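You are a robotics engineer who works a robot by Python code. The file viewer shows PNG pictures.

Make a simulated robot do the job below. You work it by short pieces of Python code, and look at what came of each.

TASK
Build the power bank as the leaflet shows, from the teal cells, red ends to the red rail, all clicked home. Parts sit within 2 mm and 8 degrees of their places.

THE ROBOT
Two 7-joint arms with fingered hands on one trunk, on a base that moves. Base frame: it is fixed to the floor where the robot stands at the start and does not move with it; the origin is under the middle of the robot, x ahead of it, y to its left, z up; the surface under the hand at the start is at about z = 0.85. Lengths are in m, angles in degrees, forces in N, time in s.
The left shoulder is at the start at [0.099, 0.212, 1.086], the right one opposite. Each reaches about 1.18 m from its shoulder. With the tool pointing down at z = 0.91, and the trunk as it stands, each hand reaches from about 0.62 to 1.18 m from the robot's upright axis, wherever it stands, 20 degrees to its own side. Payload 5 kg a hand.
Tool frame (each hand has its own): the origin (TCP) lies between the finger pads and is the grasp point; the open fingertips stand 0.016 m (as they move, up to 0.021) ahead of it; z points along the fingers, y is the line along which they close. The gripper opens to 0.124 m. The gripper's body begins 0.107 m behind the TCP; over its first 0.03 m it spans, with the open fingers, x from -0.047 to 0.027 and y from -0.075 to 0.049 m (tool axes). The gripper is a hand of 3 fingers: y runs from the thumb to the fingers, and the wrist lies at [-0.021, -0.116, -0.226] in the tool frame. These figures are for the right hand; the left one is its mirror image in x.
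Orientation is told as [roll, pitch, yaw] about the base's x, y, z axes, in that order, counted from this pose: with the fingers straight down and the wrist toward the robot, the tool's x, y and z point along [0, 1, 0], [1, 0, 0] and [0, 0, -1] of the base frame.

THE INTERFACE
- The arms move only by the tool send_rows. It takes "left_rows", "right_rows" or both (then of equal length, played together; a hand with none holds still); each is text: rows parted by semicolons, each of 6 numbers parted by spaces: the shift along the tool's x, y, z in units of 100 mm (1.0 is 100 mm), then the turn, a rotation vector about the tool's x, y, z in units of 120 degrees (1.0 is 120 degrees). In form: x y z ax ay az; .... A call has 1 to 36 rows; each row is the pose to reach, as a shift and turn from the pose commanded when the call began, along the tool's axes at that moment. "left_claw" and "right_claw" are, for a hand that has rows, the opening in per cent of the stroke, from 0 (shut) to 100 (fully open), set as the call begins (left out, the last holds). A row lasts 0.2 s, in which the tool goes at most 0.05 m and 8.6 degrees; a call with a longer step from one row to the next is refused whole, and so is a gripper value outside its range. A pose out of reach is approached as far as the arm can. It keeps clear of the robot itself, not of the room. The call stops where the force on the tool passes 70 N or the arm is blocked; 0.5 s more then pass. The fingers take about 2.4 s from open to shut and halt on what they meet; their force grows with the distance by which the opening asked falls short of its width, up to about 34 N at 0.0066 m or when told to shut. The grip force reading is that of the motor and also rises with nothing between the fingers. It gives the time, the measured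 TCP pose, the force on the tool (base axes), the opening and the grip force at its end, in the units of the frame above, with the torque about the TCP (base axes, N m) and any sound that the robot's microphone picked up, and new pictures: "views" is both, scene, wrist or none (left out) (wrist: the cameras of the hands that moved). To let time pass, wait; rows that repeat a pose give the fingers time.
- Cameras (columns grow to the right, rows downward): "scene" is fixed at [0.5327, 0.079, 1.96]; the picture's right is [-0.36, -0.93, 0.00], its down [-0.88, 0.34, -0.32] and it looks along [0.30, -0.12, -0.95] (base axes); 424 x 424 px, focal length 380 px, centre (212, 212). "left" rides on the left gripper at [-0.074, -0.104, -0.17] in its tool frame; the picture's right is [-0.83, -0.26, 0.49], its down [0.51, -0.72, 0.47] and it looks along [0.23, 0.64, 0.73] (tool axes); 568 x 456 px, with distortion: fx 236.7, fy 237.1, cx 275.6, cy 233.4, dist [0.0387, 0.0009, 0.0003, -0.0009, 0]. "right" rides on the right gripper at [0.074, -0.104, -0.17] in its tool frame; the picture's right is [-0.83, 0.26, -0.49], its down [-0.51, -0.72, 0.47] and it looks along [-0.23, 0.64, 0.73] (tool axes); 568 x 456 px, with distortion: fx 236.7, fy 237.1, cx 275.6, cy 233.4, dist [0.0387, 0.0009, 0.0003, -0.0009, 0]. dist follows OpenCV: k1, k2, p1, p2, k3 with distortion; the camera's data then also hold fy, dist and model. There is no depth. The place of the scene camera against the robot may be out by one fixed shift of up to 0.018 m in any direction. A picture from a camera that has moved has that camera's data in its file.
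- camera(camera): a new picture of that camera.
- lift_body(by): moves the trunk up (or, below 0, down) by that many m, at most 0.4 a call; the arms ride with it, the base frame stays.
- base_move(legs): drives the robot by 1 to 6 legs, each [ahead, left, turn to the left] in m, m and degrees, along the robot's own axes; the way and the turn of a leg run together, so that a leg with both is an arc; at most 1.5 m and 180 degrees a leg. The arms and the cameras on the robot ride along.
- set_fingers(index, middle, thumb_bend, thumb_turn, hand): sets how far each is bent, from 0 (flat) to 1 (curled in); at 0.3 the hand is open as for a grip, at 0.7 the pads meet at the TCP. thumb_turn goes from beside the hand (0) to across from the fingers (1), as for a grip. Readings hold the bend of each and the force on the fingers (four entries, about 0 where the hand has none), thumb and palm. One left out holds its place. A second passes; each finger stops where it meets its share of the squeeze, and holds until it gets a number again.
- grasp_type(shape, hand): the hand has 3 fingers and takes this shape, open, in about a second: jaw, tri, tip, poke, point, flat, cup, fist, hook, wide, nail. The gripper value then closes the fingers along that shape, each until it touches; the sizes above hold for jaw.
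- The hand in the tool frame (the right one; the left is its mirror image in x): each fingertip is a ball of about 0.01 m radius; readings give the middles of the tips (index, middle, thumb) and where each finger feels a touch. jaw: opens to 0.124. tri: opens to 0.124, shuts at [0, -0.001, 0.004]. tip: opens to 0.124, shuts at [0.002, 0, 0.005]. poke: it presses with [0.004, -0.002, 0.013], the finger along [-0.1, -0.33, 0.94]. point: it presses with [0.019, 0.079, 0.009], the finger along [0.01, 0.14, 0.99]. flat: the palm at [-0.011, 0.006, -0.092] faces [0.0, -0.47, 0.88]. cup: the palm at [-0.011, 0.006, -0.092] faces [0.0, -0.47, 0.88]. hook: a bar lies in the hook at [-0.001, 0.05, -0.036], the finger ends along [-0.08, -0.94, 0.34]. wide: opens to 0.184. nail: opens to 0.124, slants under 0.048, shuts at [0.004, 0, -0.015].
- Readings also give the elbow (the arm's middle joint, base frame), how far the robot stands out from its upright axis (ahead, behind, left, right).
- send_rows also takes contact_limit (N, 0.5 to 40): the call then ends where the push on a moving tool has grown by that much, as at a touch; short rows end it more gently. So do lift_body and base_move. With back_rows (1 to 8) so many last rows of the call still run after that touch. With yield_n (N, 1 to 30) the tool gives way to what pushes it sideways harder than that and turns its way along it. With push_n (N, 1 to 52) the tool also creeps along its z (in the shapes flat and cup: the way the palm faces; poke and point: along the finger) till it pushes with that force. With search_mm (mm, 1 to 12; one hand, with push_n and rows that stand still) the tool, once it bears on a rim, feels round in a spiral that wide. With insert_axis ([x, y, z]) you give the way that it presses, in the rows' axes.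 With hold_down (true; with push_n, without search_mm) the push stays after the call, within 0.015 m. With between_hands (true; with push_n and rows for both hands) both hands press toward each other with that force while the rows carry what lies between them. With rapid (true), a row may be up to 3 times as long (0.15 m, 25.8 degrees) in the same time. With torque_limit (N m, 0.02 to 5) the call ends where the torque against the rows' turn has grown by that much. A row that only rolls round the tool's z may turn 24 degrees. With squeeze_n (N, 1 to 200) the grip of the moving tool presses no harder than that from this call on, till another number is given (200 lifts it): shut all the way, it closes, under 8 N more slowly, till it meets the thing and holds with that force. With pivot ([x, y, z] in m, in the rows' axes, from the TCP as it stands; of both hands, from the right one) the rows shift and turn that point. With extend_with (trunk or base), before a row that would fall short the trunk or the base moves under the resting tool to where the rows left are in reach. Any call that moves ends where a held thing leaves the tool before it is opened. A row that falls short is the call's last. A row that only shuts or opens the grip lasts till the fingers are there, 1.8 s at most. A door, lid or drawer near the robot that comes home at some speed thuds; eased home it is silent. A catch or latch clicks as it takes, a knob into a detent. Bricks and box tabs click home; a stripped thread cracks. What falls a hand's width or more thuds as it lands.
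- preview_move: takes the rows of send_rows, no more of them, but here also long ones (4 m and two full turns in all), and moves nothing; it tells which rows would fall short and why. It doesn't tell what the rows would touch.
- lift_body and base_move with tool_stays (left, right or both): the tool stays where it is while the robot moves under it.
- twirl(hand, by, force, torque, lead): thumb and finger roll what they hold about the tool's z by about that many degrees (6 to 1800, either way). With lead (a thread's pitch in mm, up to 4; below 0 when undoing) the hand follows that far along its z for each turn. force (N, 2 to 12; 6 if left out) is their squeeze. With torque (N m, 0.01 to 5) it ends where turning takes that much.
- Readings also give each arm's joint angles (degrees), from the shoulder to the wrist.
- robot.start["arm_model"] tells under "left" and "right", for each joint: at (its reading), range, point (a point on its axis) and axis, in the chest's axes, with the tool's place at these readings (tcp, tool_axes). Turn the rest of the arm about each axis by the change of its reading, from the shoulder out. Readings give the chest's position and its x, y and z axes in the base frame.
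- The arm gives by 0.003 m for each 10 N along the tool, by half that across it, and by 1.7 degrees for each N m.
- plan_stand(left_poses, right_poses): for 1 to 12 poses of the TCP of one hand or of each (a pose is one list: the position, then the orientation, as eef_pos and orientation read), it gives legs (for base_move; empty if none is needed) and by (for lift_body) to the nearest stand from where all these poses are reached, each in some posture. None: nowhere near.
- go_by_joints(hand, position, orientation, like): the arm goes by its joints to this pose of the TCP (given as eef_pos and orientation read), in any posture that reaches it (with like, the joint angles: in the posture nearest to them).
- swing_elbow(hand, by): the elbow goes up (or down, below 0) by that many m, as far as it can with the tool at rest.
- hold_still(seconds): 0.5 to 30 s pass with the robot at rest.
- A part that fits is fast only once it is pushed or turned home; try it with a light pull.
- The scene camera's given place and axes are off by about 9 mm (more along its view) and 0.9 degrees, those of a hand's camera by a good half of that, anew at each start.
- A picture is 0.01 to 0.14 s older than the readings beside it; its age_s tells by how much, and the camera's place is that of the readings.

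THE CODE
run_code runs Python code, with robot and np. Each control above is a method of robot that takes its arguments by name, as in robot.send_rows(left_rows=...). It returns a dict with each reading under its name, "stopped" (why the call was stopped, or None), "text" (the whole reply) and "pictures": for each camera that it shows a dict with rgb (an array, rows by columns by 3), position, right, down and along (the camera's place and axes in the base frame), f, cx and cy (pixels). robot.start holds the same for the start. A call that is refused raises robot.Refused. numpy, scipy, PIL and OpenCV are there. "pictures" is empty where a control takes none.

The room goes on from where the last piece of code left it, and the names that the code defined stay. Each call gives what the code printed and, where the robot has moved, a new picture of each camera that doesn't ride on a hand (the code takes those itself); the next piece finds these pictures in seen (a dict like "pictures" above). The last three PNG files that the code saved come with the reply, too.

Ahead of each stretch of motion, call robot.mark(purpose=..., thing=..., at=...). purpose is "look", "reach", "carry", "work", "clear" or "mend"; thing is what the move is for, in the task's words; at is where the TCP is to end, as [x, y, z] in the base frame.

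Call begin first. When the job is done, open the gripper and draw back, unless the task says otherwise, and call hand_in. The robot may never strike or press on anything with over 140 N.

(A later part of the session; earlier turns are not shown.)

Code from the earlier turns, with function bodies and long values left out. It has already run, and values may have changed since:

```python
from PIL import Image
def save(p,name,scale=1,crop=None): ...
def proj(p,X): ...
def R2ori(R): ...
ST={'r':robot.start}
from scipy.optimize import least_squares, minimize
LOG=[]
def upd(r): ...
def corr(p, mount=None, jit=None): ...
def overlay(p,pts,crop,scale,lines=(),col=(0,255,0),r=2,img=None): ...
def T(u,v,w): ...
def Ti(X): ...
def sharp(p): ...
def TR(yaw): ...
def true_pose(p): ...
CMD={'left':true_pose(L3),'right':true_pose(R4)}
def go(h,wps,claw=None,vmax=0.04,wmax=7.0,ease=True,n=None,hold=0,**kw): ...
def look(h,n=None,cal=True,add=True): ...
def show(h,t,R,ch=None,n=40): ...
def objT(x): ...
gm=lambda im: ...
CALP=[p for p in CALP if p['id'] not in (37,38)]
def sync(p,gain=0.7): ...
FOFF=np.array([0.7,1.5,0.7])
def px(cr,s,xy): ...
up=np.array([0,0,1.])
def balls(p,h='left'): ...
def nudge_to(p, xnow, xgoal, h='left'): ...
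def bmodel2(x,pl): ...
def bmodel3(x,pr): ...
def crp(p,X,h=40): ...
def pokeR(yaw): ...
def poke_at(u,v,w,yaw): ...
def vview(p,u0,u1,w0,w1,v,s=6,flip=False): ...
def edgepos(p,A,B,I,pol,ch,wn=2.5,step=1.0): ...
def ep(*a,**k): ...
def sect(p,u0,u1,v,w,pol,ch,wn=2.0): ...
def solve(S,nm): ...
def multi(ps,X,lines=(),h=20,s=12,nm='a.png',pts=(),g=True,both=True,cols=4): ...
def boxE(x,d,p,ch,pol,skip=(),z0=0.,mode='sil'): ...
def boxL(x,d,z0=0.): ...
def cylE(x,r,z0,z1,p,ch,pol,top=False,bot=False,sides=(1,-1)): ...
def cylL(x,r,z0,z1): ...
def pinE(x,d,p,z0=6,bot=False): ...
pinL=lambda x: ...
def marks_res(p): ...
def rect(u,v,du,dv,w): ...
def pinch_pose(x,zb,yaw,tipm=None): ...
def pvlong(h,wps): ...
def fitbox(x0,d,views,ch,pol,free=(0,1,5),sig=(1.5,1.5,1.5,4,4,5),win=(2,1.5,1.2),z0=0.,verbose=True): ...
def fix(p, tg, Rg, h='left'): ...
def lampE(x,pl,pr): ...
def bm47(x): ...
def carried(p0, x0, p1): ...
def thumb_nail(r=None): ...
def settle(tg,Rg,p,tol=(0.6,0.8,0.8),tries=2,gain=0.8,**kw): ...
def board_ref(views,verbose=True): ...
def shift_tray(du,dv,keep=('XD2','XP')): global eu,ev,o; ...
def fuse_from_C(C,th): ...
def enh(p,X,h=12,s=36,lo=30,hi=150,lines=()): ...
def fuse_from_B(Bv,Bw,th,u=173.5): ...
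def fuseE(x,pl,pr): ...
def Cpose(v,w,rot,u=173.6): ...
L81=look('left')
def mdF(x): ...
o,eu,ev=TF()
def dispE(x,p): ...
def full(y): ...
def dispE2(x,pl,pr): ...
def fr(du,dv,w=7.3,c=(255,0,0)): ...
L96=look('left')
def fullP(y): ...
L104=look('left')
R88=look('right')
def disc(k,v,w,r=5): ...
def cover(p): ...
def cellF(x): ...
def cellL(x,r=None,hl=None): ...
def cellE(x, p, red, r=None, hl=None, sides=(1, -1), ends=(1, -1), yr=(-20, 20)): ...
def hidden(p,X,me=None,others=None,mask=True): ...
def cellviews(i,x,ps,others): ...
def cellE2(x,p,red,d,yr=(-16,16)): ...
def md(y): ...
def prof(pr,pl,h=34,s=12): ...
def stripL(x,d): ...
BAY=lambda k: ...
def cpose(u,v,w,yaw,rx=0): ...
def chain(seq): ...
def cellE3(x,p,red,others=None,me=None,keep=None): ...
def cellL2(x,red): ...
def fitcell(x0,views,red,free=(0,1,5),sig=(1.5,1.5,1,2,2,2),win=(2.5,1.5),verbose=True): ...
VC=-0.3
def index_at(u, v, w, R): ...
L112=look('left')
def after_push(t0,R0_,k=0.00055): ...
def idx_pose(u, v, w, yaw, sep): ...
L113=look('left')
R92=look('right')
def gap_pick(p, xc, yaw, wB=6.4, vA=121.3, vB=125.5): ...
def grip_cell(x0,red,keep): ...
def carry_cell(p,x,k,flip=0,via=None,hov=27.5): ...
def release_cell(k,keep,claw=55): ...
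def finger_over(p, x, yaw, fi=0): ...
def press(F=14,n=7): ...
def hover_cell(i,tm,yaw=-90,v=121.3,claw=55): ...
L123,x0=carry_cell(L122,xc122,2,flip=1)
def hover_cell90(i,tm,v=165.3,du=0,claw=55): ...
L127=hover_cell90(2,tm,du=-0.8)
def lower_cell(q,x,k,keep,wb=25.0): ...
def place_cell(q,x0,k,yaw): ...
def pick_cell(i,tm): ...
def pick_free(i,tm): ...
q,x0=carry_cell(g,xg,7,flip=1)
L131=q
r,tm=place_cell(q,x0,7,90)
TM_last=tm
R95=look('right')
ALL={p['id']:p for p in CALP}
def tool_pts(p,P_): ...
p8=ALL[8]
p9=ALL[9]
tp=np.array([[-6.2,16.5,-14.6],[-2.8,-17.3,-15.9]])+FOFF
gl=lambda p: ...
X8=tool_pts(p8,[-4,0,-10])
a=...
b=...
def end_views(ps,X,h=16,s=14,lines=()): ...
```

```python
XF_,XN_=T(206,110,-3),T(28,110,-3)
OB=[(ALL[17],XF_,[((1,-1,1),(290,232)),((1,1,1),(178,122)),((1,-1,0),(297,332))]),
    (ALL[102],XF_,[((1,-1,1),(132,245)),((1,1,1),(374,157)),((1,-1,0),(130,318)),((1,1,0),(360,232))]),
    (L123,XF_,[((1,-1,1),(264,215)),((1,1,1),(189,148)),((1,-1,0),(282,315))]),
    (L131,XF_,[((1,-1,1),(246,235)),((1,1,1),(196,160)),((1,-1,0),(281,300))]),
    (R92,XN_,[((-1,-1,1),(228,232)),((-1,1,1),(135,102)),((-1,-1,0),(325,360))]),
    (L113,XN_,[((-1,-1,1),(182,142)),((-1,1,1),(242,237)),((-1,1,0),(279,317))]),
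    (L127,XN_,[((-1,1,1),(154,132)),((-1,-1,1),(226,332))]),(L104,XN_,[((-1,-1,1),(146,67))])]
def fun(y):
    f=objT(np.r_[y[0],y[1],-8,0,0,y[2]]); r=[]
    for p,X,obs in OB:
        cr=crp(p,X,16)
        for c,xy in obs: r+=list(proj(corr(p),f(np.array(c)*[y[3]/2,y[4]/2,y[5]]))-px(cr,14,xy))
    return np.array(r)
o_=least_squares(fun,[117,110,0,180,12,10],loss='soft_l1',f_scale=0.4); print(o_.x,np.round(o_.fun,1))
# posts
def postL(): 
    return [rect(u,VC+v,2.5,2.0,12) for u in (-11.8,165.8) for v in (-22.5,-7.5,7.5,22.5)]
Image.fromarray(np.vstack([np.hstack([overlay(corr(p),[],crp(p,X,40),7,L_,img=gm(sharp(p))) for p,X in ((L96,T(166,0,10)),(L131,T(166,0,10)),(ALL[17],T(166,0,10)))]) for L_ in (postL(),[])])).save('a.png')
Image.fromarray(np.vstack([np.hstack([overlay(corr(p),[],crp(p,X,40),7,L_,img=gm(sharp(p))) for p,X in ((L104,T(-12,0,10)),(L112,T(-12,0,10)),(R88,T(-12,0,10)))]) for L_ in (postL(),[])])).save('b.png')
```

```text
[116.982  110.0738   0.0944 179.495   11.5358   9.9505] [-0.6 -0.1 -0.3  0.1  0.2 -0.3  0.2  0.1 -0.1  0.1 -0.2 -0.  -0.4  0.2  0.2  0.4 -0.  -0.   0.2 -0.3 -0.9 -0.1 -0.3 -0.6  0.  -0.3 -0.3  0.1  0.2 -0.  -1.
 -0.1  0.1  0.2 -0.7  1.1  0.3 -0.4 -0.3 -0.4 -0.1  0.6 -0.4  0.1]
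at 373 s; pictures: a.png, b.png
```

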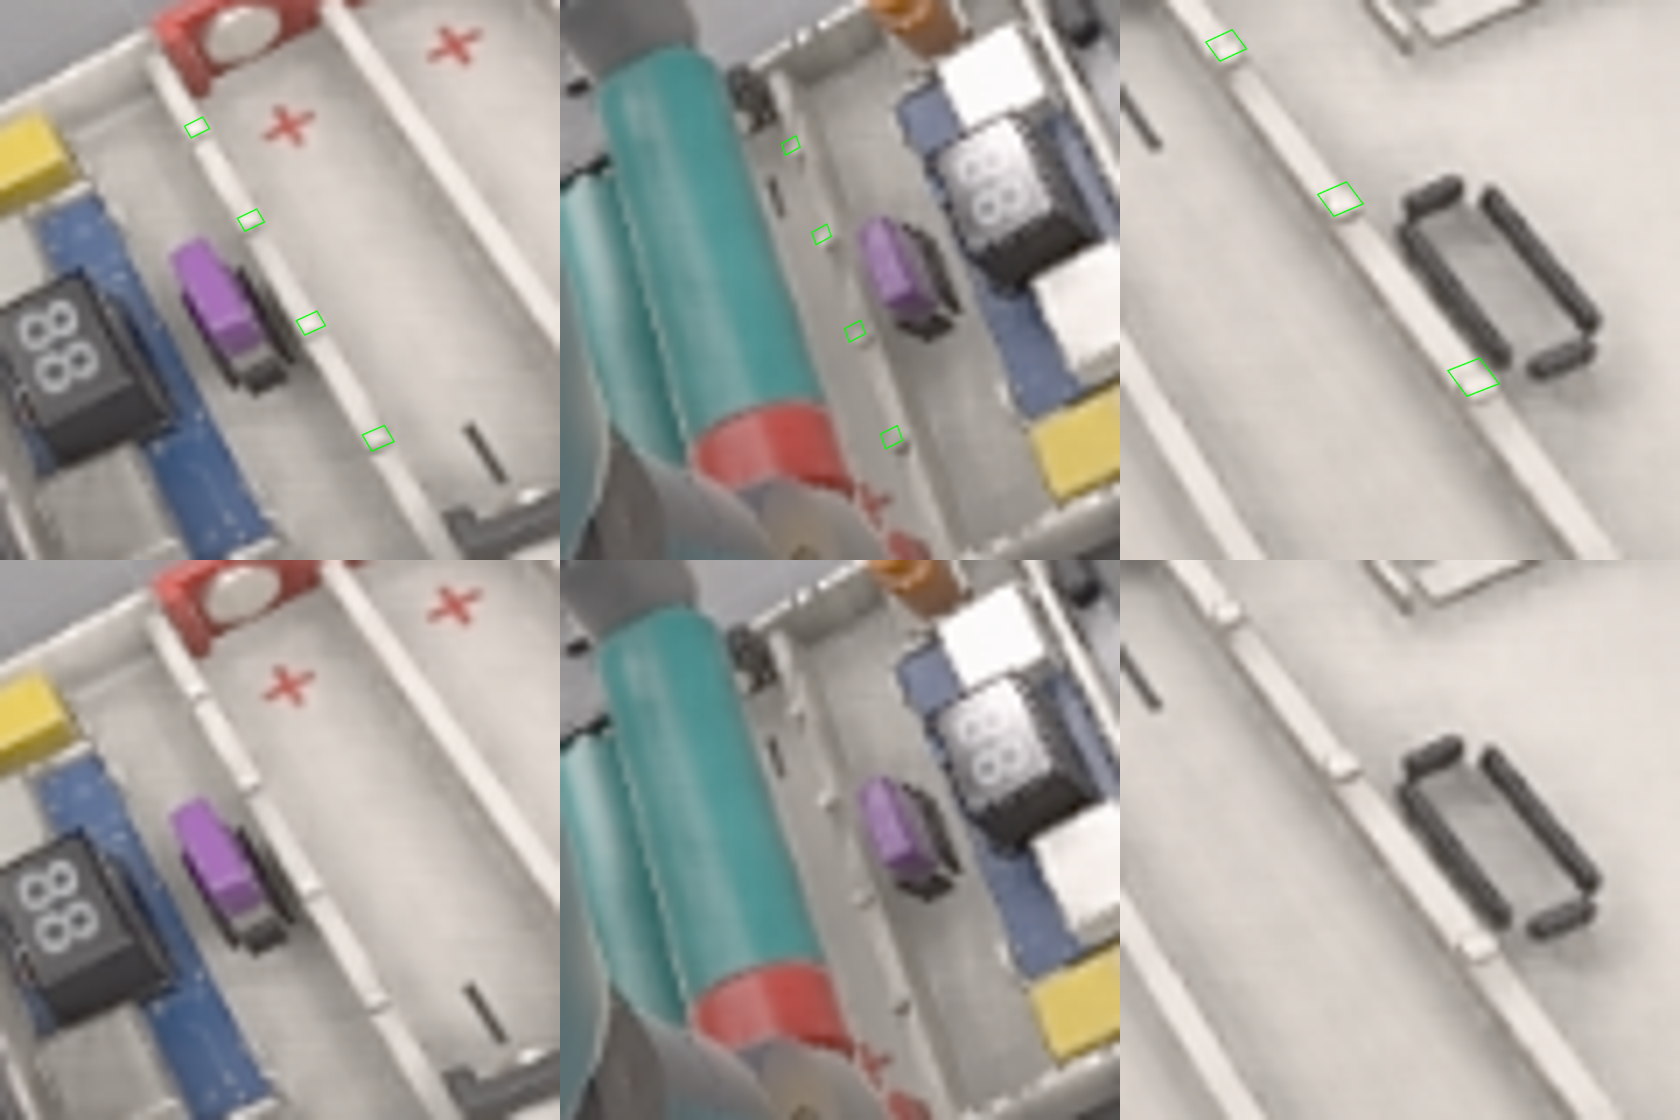

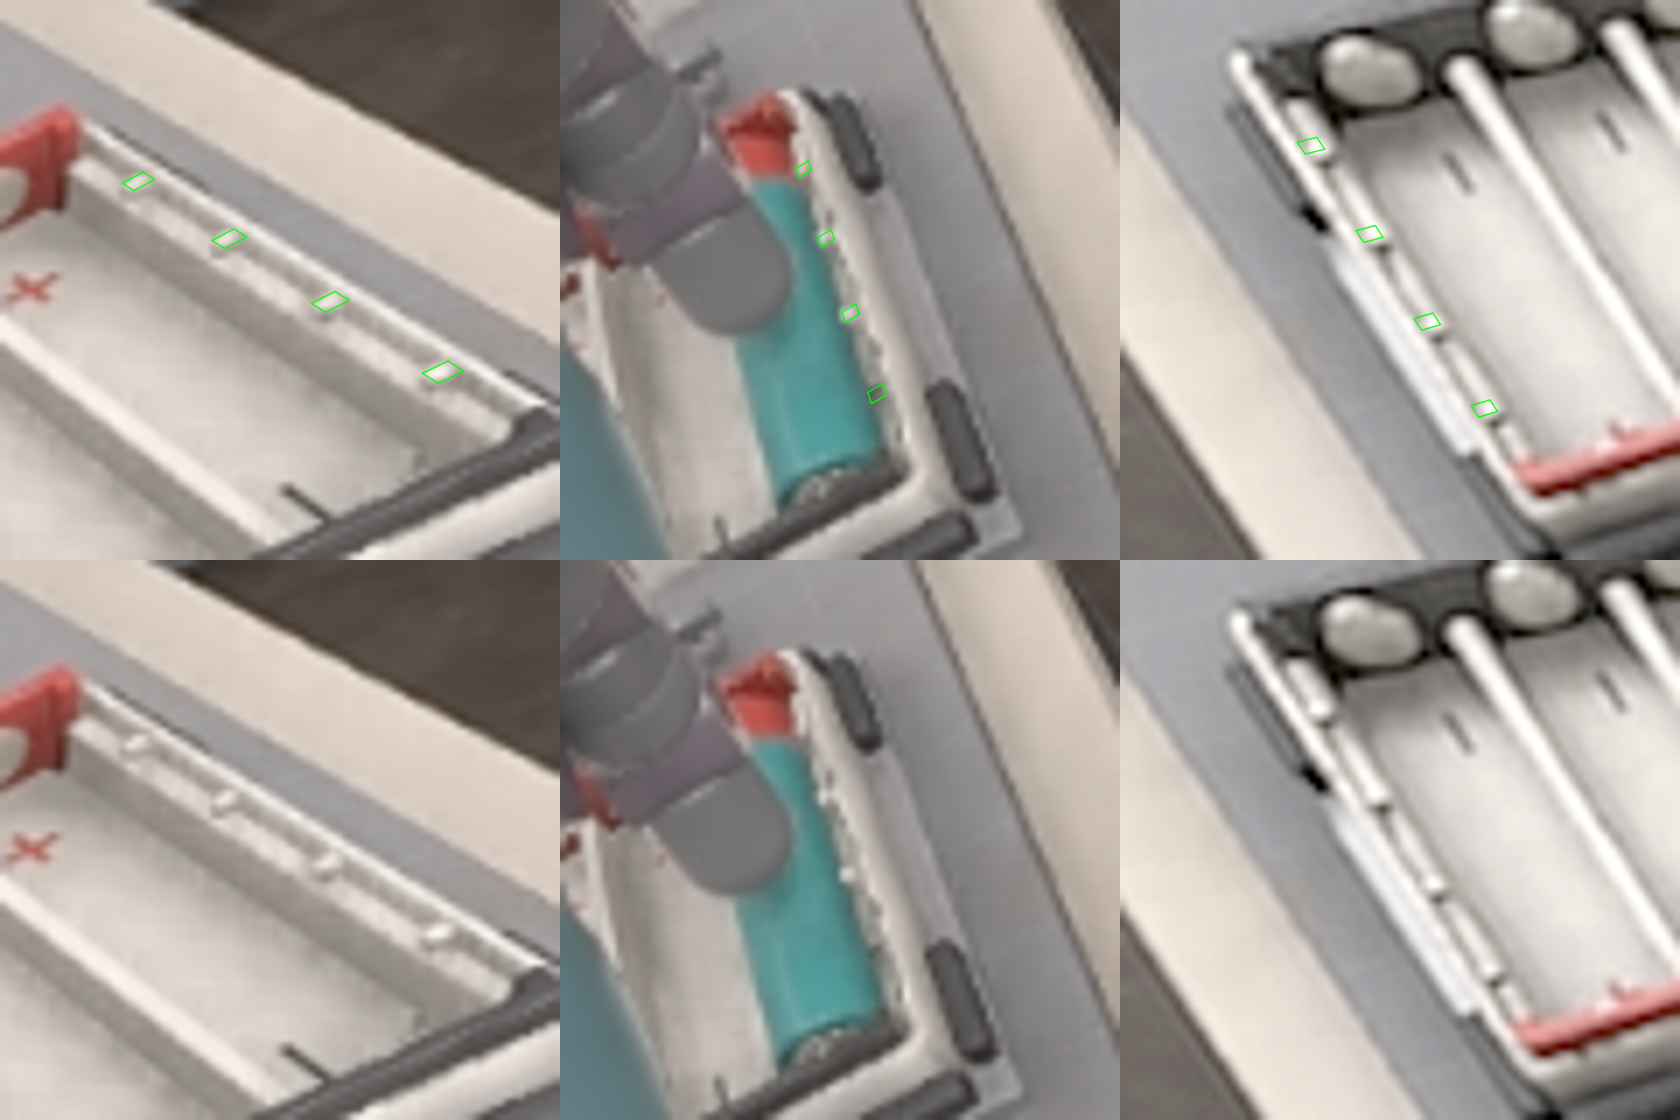

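```python
DS=[179.8,11.7]; XS=np.r_[117.0,110.07,1.95,0,0,0.1]
XS2=np.r_[152,-215,1.95,0,0,0.]
XLID=np.r_[90.5,-136.2,1.6,0,0,-1.7]; DLID=[222,80]
Ls=stripL(XS2,DS)+stripL(XLID,DLID)
Image.fromarray(overlay(corr(R95),[],(80,110,400,350),5,Ls,img=gm(sharp(R95)))).save('a.png')
Image.fromarray(np.hstack([overlay(corr(ALL[164]),[],(340,100,568,400),4,Ls,img=gm(sharp(ALL[164]))),overlay(corr(L81),[],(200,50,450,350),4,Ls,img=gm(sharp(L81)))])).save('b.png')
```

```text
at 373 s; pictures: a.png, b.png
```

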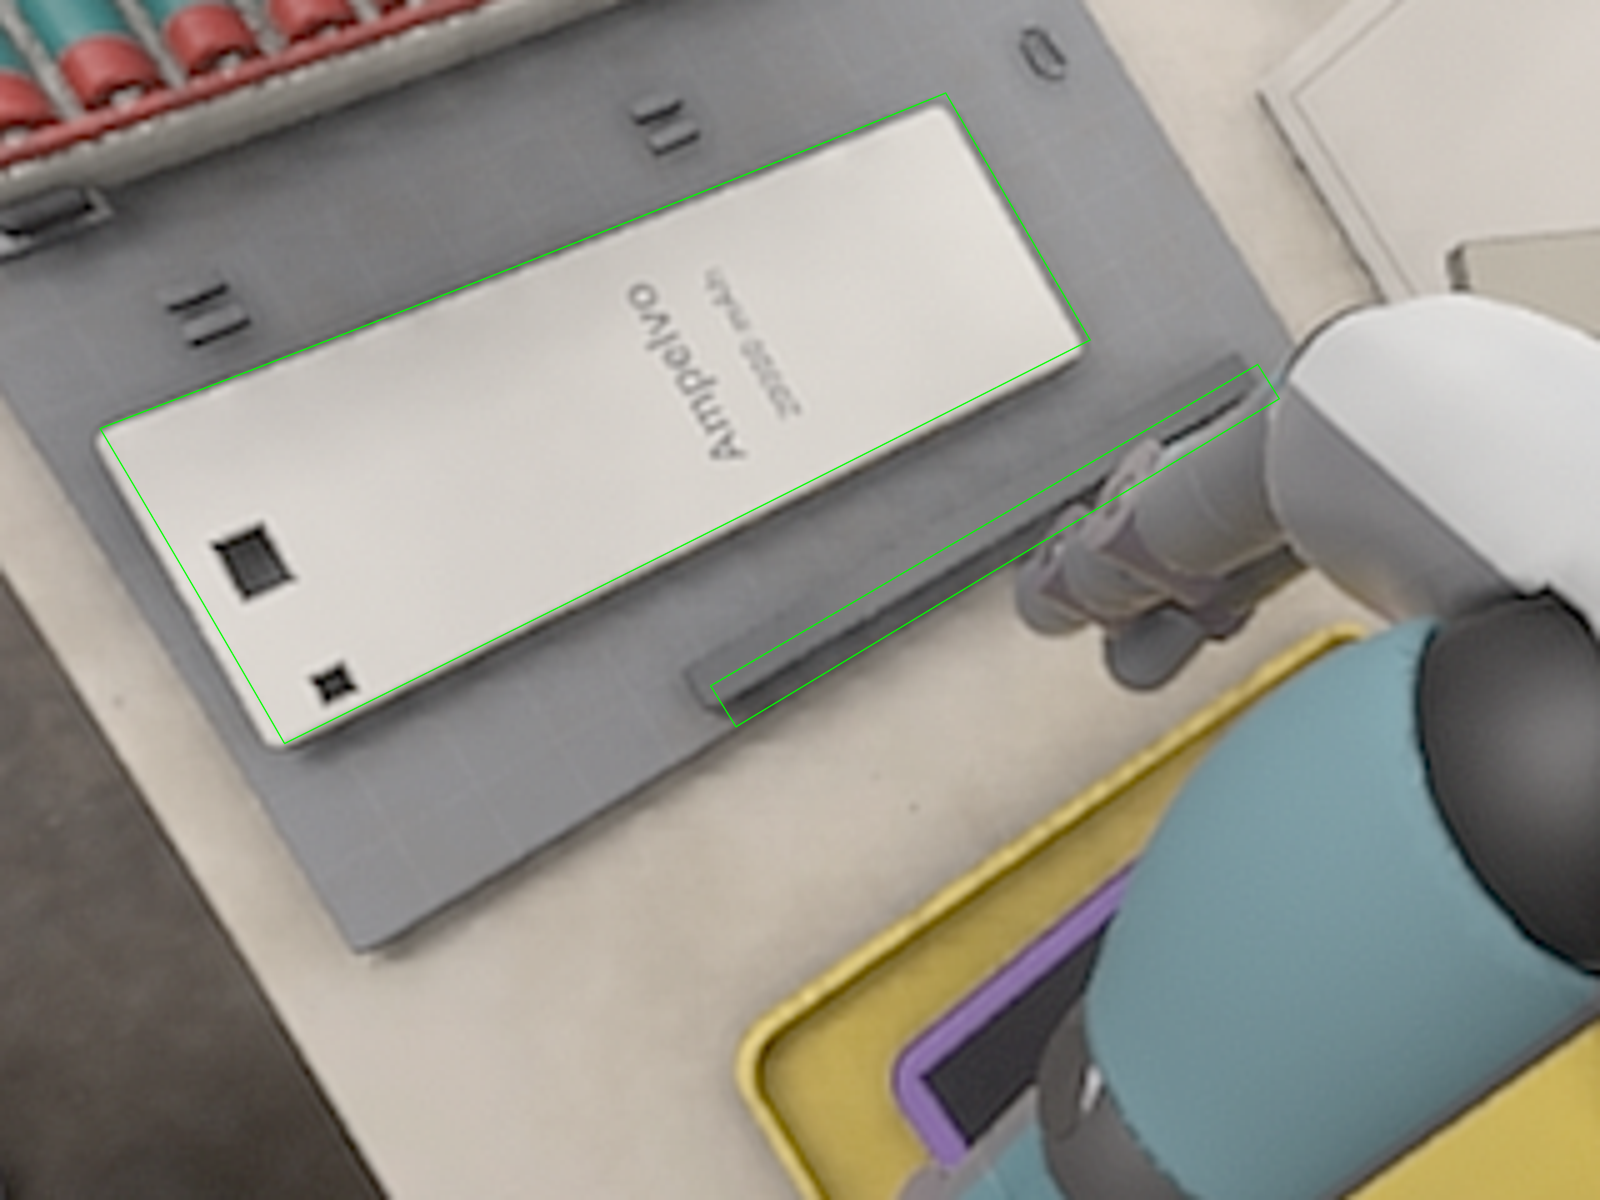

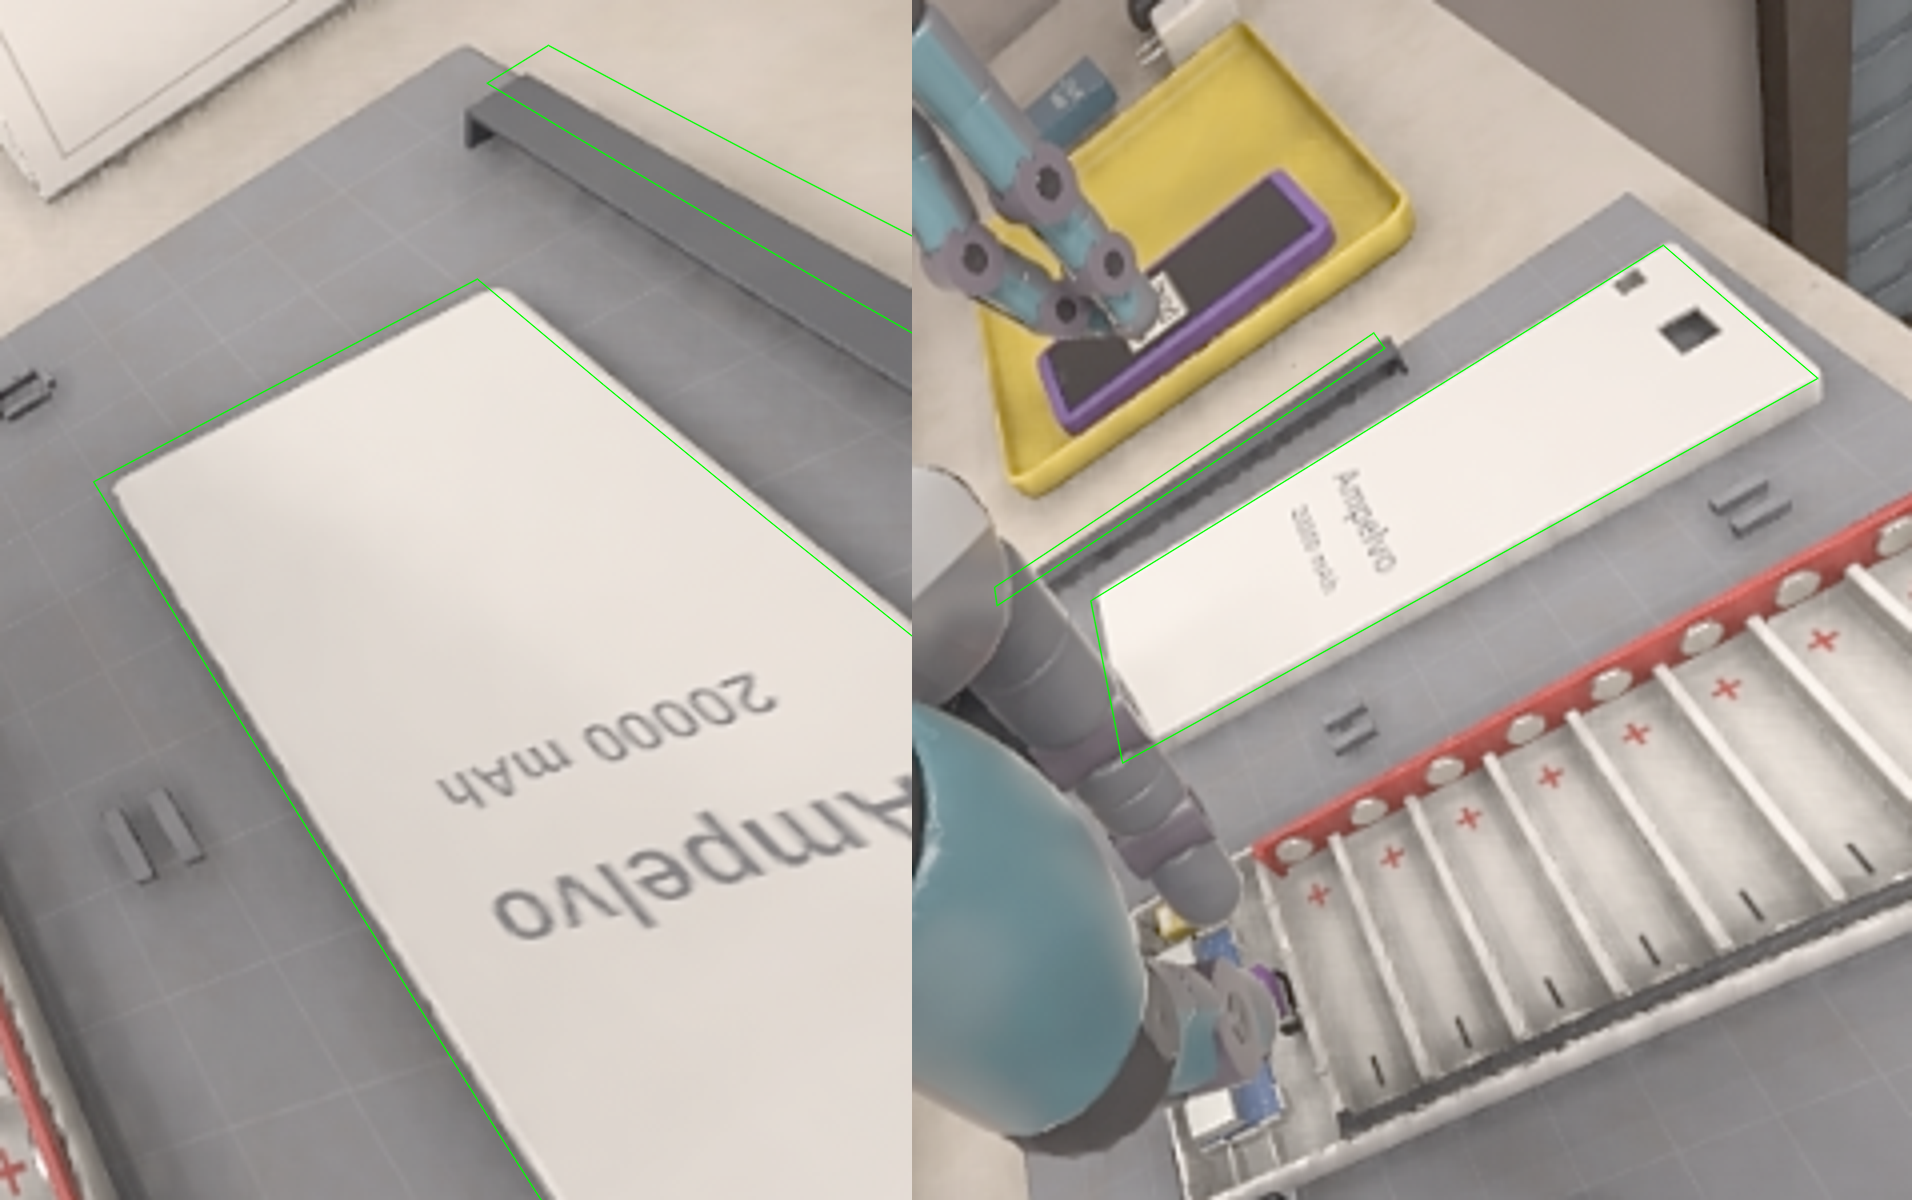

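```python
print([j['range'] for j in robot.start['arm_model']['left']['joints']] if 'joints' in robot.start['arm_model']['left'] else robot.start['arm_model']['left'])
for nm,(u,v,w) in dict(stripL=(117,110,-5),seatL=(77,15,12),stripR=(150,-207,-5),seatR=(77,-15,12),lid=(90,-137,8),lidseat=(96,0,28)).items():
    for yaw in (90,-90):
        print(nm,yaw); show('left',T(u,v,w),TR(yaw),n=25)
```

```text
{'at': [99.15, 46.2, -14.89, 103.56, 53.64, -113.32, 21.89], 'range': [[-66.0, 170.0], [-23.0, 147.0], [-147.0, 147.0], [2.0, 144.0], [-164.0, 164.0], [-115.0, 115.0], [-172.0, 172.0]], 'point': [[0.02, 0.1279, 0.0], [0.02, 0.2117, 0.0], [0.1181, 0.3153, 0.0158], [0.348, 0.5506, 0.088], [0.3535, 0.526, 0.2316], [0.3139, 0.4233, 0.511], [0.3665, 0.4233, 0.495]], 'axis': [[0.0, -1.0, 0.0], [-0.1591, 0.0, 0.9873], [-0.6833, -0.7218, -0.1101], [0.7295, -0.6689, -0.1427], [0.1317, 0.342, -0.9304], [-0.108, -0.9281, -0.3564], [-0.957, 0.0, 0.2899]], 'slides': [False, False, False, False, False, False, False], 'tcp': [0.5404, 0.4019, 0.3972], 'tool_axes': [[-0.0002, 1.0, -0.0004], [0.8075, 0.0004, 0.5898], [0.5898, -0.0003, -0.8075]]}
stripL 90
    j6 -1 [(17, [153, 28, -126, 103, 94, -98, 155], 1.27), (7, [143, 32, -113, 103, 87, -108, 155], 1.2)]
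    j6 1 [(16, [152, 28, -125, 103, -87, 99, -25], 1.26), (15, [151, 29, -123, 103, -88, 100, -24], 1.25)]
stripL -90
    j6 -1 [(38, [107, 51, -63, 97, 106, -77, -48], 1.0), (34, [102, 49, -57, 97, 103, -81, -47], 0.97)]
    j6 1 [(42, [116, 53, -77, 97, -68, 71, 130], 1.04), (41, [112, 52, -71, 97, -70, 74, 131], 1.02)]
seatL 90
    j6 -1 [(8, [154, 19, -122, 104, 101, -99, 164], 1.29), (7, [146, 23, -112, 104, 95, -108, 165], 1.23)]
    j6 1 [(12, [158, 16, -129, 104, -74, 93, -18], 1.32), (11, [150, 21, -118, 104, -82, 104, -16], 1.26)]
seatL -90
    j6 -1 [(39, [107, 46, -64, 105, 101, -75, -35], 0.99), (39, [106, 45, -62, 105, 101, -76, -35], 0.98)]
    j6 1 [(34, [136, 48, -101, 105, -60, 55, 137], 1.14), (30, [140, 47, -107, 105, -57, 53, 135], 1.17)]
stripR 90
    j6 -1 [(8, [142, -6, -114, 70, 101, -107, 158], 1.2), (1, [136, -4, -105, 70, 92, -114, 159], 1.16)]
    j6 1 [(12, [145, -8, -120, 70, -73, 103, -23], 1.23), (10, [144, -7, -117, 70, -76, 105, -22], 1.22)]
stripR -90
    j6 -1 [(44, [116, 21, -75, 85, 97, -67, -30], 1.02), (42, [112, 19, -70, 85, 93, -71, -30], 0.99)]
    j6 1 [(28, [132, 21, -99, 85, -63, 52, 144], 1.13), (27, [132, 21, -98, 85, -64, 52, 145], 1.13)]
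seatR 90
    j6 -1 [(8, [154, 16, -122, 102, 103, -99, 164], 1.29), (6, [146, 20, -112, 102, 97, -108, 166], 1.23)]
    j6 1 [(13, [157, 13, -127, 102, -73, 95, -17], 1.32), (11, [150, 18, -117, 102, -80, 104, -15], 1.26)]
seatR -90
    j6 -1 [(39, [108, 43, -64, 105, 100, -75, -32], 0.99), (39, [108, 43, -64, 105, 100, -74, -32], 0.99)]
    j6 1 [(32, [136, 45, -101, 105, -62, 54, 140], 1.14), (31, [139, 45, -106, 105, -58, 52, 138], 1.16)]
lid 90
    j6 -1 [(9, [155, 0, -125, 89, 113, -96, 163], 1.3), (5, [145, 5, -112, 89, 102, -107, 167], 1.23)]
    j6 1 [(15, [151, 2, -120, 89, -71, 100, -15], 1.28), (12, [149, 3, -117, 89, -74, 103, -14], 1.26)]
lid -90
    j6 -1 [(45, [113, 31, -72, 99, 96, -69, -25], 1.01), (43, [110, 30, -68, 99, 94, -72, -25], 0.99)]
    j6 1 [(24, [136, 32, -102, 99, -64, 49, 148], 1.16), (23, [134, 32, -100, 99, -66, 51, 149], 1.14)]
lidseat 90
    j6 -1 [(11, [154, 17, -122, 100, 103, -100, 161], 1.29), (6, [146, 21, -112, 100, 96, -109, 163], 1.24)]
    j6 1 [(12, [158, 15, -127, 100, -74, 96, -20], 1.32), (10, [150, 19, -117, 100, -81, 105, -18], 1.26)]
lidseat -90
    j6 -1 [(38, [109, 42, -63, 102, 101, -77, -35], 1.0), (38, [109, 42, -63, 102, 101, -77, -35], 0.99)]
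    j6 1 [(33, [137, 45, -101, 102, -59, 56, 137], 1.15), (30, [140, 45, -106, 102, -56, 54, 135], 1.17)]
at 373 s; pictures: none, as the robot has not moved
```

```python
sync_t=CMD['left']; R0_=CMD['left'][1]; tm=TM_last
NM=np.array([-3.8,1.3,-6.5])/1000     # between the nail tips, at their underside
Rg=TR(91.5)
tgS=T(XS[0],XS[1],-2.0)-Rg@NM
robot.mark(purpose='reach',thing='left strip',at=list(np.round(tgS,4)))
go('left',[(tm+up*0.014,R0_,0.012)])
r=upd(robot.grasp_type(shape='nail',hand='left')); print(r['left_opening'],r['left_fingertips'],r['stopped'])
go('left',[(tgS+up*0.050,Rg,0.009),(tgS+up*0.012,Rg,0.012)],claw=16)
L133=look('left'); R96=look('right'); print(Ti(balls(L133)),ST['r']['left_fingertips'])
Image.fromarray(overlay(corr(L133),list(balls(L133)[[0,2]]),(200,190,460,390),6,stripL(XS,DS),img=gm(sharp(L133)))).save('a.png')
Image.fromarray(overlay(corr(R96),list(balls(L133)[[0,2]]),(30,0,250,110),7,stripL(XS,DS),img=gm(sharp(R96)))).save('b.png')
```

```text
t 373.9 stop: None | left T [153.   49.3  47. ] z 0.9146 [-0.2, -0.1, 80.5] F [-0.1, -0.3, -0.2] open 0.0718 g 0.0 [0.0, 0.0, 0.1, 0.0, 0.0, 0.0]
0.1105 [[-0.0014, 0.0713, 0.003], [0.0128, -0.0049, -0.0564], [0.0002, -0.0717, 0.0015]] None
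t 377.9 stop: None | left T [111.9 109.5   2.6] z 0.8702 [-0.3, -0.1, 81.0] F [-0.7, 0.6, 0.6] open 0.0206 g 0.0 [0.0, 0.1, 0.1, 0.0, 0.0, 0.1]
pic 274 left 54 0 med 0.07 jit [ 0.63 -0.78  0.27] [ 0.   -0.07  0.  ] sd [0.04 0.05 0.08] | T [111.89 109.08   3.  ] [-0.3  -0.12 80.97] | true-cmd [-1.35  0.41 -0.5 ] [ 0.07 -0.32 -0.11]
pic 275 right 99 0 med 0.10 jit [ 0.32 -0.38 -0.43] [ 0.   -0.02  0.07] sd [0.14 0.09 0.22] | T [  80.82 -276.87   89.55] [ 6.6  24.76 22.29] | true-cmd [ 0.1  -0.2   0.18] [-0.01  0.01  0.05]
[[115.1891 130.7412  17.4677]
 [ 98.3791 105.4373  59.4251]
 [114.6509  90.7118  19.5763]] [[-0.0046, 0.0201, -0.0151], [0.0126, -0.0047, -0.0572], [-0.0031, -0.0199, -0.0173]]
at 378 s; pictures: scene, a.png, b.png
```

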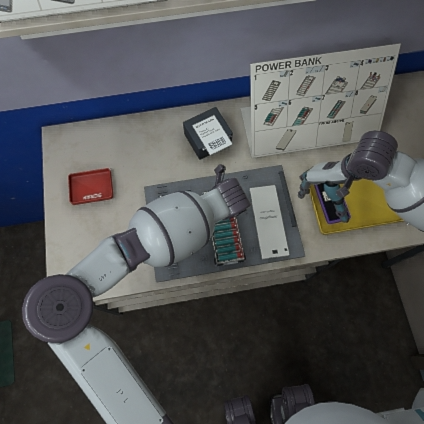

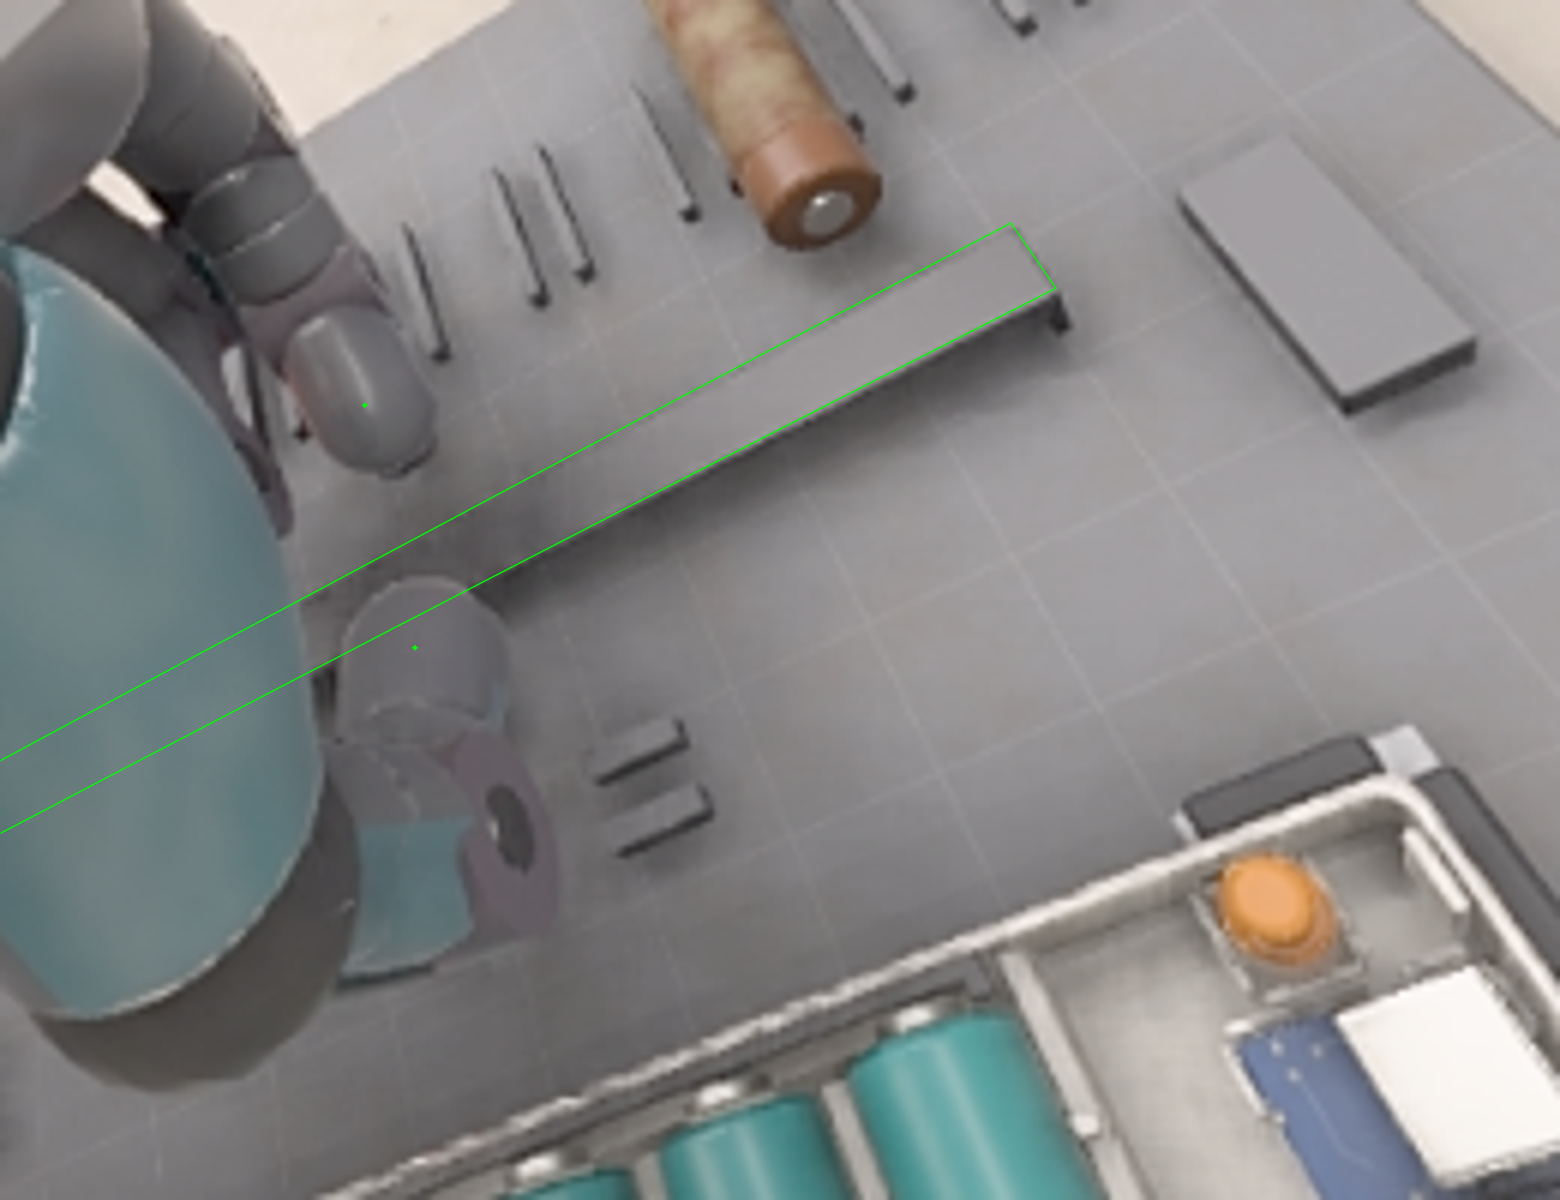

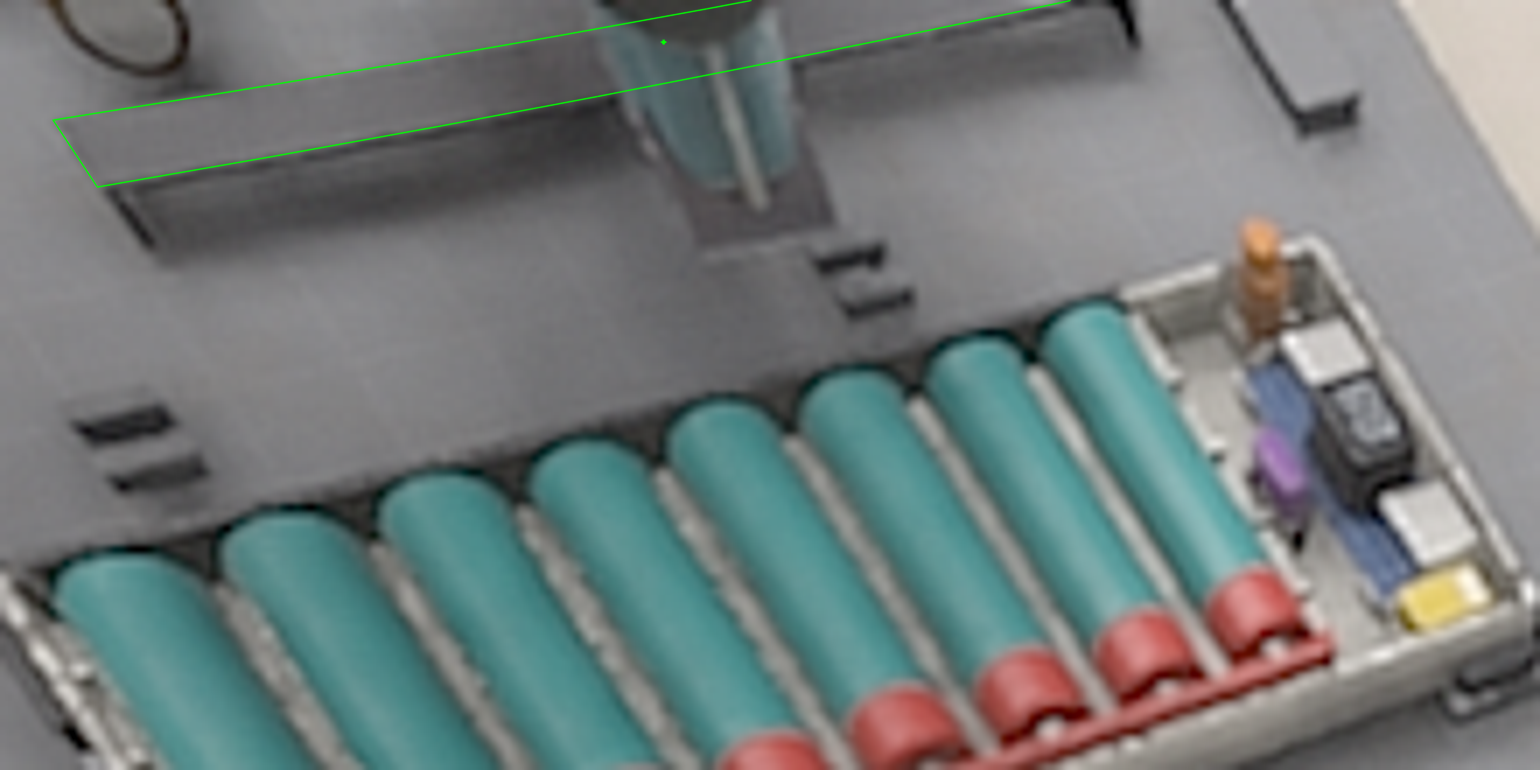

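```python
t,R=true_pose(L133); tg=T(*(Ti(t)+[2.0,-0.4,-11.6])); sync(L133,0.8)
r=go('left',[(tg,TR(91.5),0.004)],contact_limit=4)
L134=look('left'); B=Ti(balls(L134))[[0,2]]; print(B)
Image.fromarray(overlay(corr(L134),list(balls(L134)[[0,2]]),(220,230,340,350),8,stripL(XS,DS),img=gm(sharp(L134)))).save('a.png')
```

```text
t 379.0 stop: None | left T [112.6 110.6  -8.3] z 0.8593 [-0.3, -0.1, 80.9] F [0.8, -1.4, -0.1] open 0.0206 g 0.0 [0.1, 0.0, 0.1, 0.1, 0.0, 0.0]
pic 276 left 50 0 med 0.06 jit [ 0.8  -0.99  0.32] [ 0.    0.04 -0.01] sd [0.04 0.04 0.07] | T [114.26 109.45  -7.86] [-0.32 -0.1  80.95] | true-cmd [0.37 0.76 0.73] [ 0.05 -0.33 -0.12]
[[117.5581 131.108    6.5955]
 [117.0071  91.0795   8.7178]]
at 379 s; pictures: scene, a.png
```

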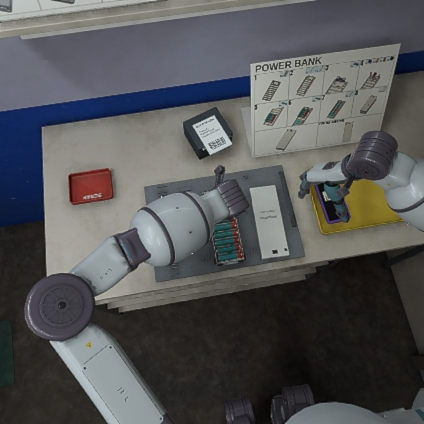

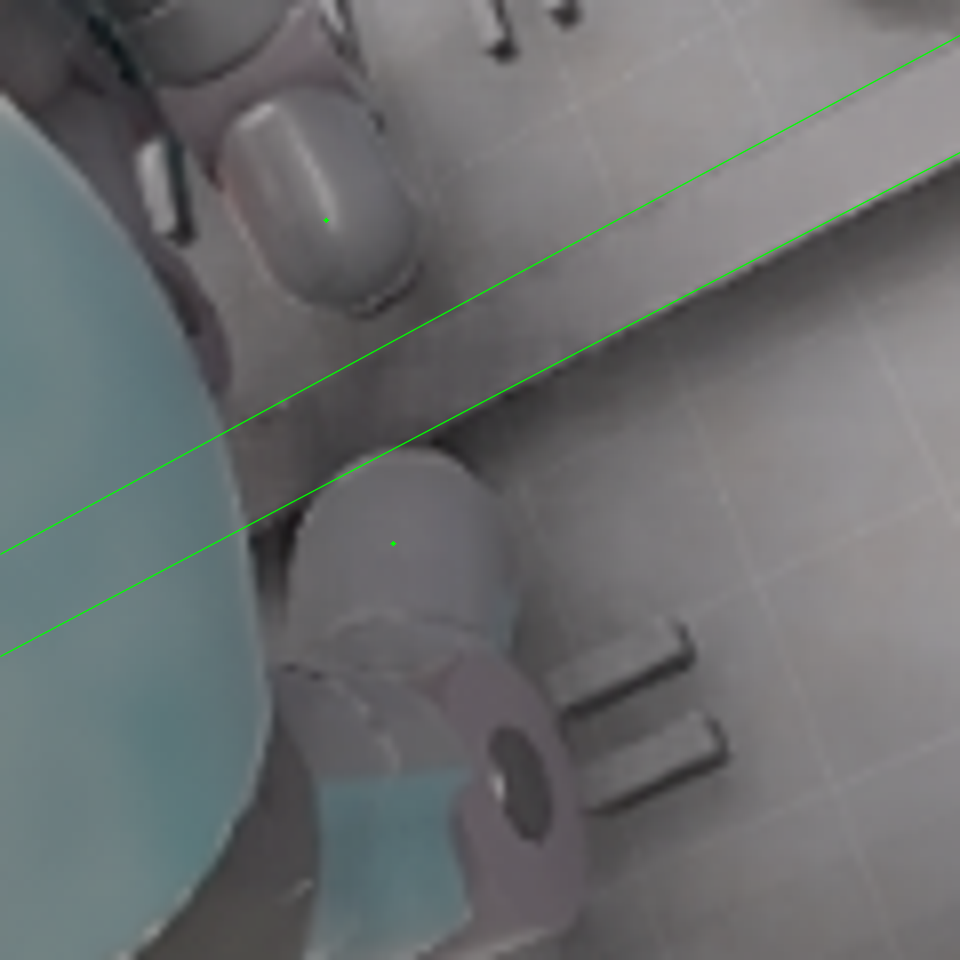

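```python
t0,R0_=CMD['left']
go('left',[(t0-up*0.0016-ev*0.0004,R0_,0.002)],n=1,quiet=True)
t0,R0_=CMD['left']
r=go('left',[(t0,R0_)],claw=0,squeeze_n=5,n=1,hold=2)
L135=look('left'); R97=look('right'); B=Ti(balls(L135))[[0,2]]; print(B,r['left_fingertips'])
t,R=true_pose(L135)
try: print('touch',Ti(t+np.array([r['left_touch'][0],r['left_touch'][2]],float)@R.T))
except Exception as e: print(e)
Image.fromarray(overlay(corr(L135),list(balls(L135)[[0,2]]),(200,190,460,390),6,stripL(XS,DS),img=gm(sharp(L135)))).save('a.png')
Image.fromarray(overlay(corr(R97),[],(30,0,250,110),7,stripL(XS,DS),img=gm(sharp(R97)))).save('b.png')
```

```text
t 381.4 stop: None | left T [114.1 108.2  -8.4] z 0.8592 [-0.3, -0.1, 81.0] F [-0.3, 0.4, 0.9] open 0.0071 g 4.9 [3.3, 0.1, 0.1, 0.0, 3.2, 0.0]
   > left_mean force: [0.26, -0.03, 0.48]
   > left_touch: [[-0.0054, 0.0048, -0.0119], -, [-0.0025, -0.0072, -0.0117]]
   > right_mean force: [-0.05, -0.08, -0.03]
pic 277 left 51 0 med 0.06 jit [ 0.35 -0.    0.47] [-0.02  0.   -0.01] sd [0.04 0.05 0.07] | T [114.09 108.41  -8.31] [-0.35 -0.08 80.96] | true-cmd [0.2  0.13 1.89] [ 0.02 -0.36 -0.11]
pic 278 right 97 0 med 0.10 jit [ 0.33 -0.37 -0.53] [ 0.01 -0.03  0.08] sd [0.14 0.09 0.22] | T [  80.74 -276.96   89.45] [ 6.6  24.74 22.3 ] | true-cmd [ 0.03 -0.29  0.08] [-0.   -0.    0.05]
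[[118.3713 121.8975   6.7364]
 [117.304   95.4622   7.8892]] [[-0.0054, 0.0119, -0.0157], [0.013, -0.0034, -0.0674], [-0.0037, -0.0145, -0.0169]]
touch [[119.2985 113.3217   3.6288]
 [116.6913 101.2553   3.3942]]
at 381 s; pictures: scene, a.png, b.png
```

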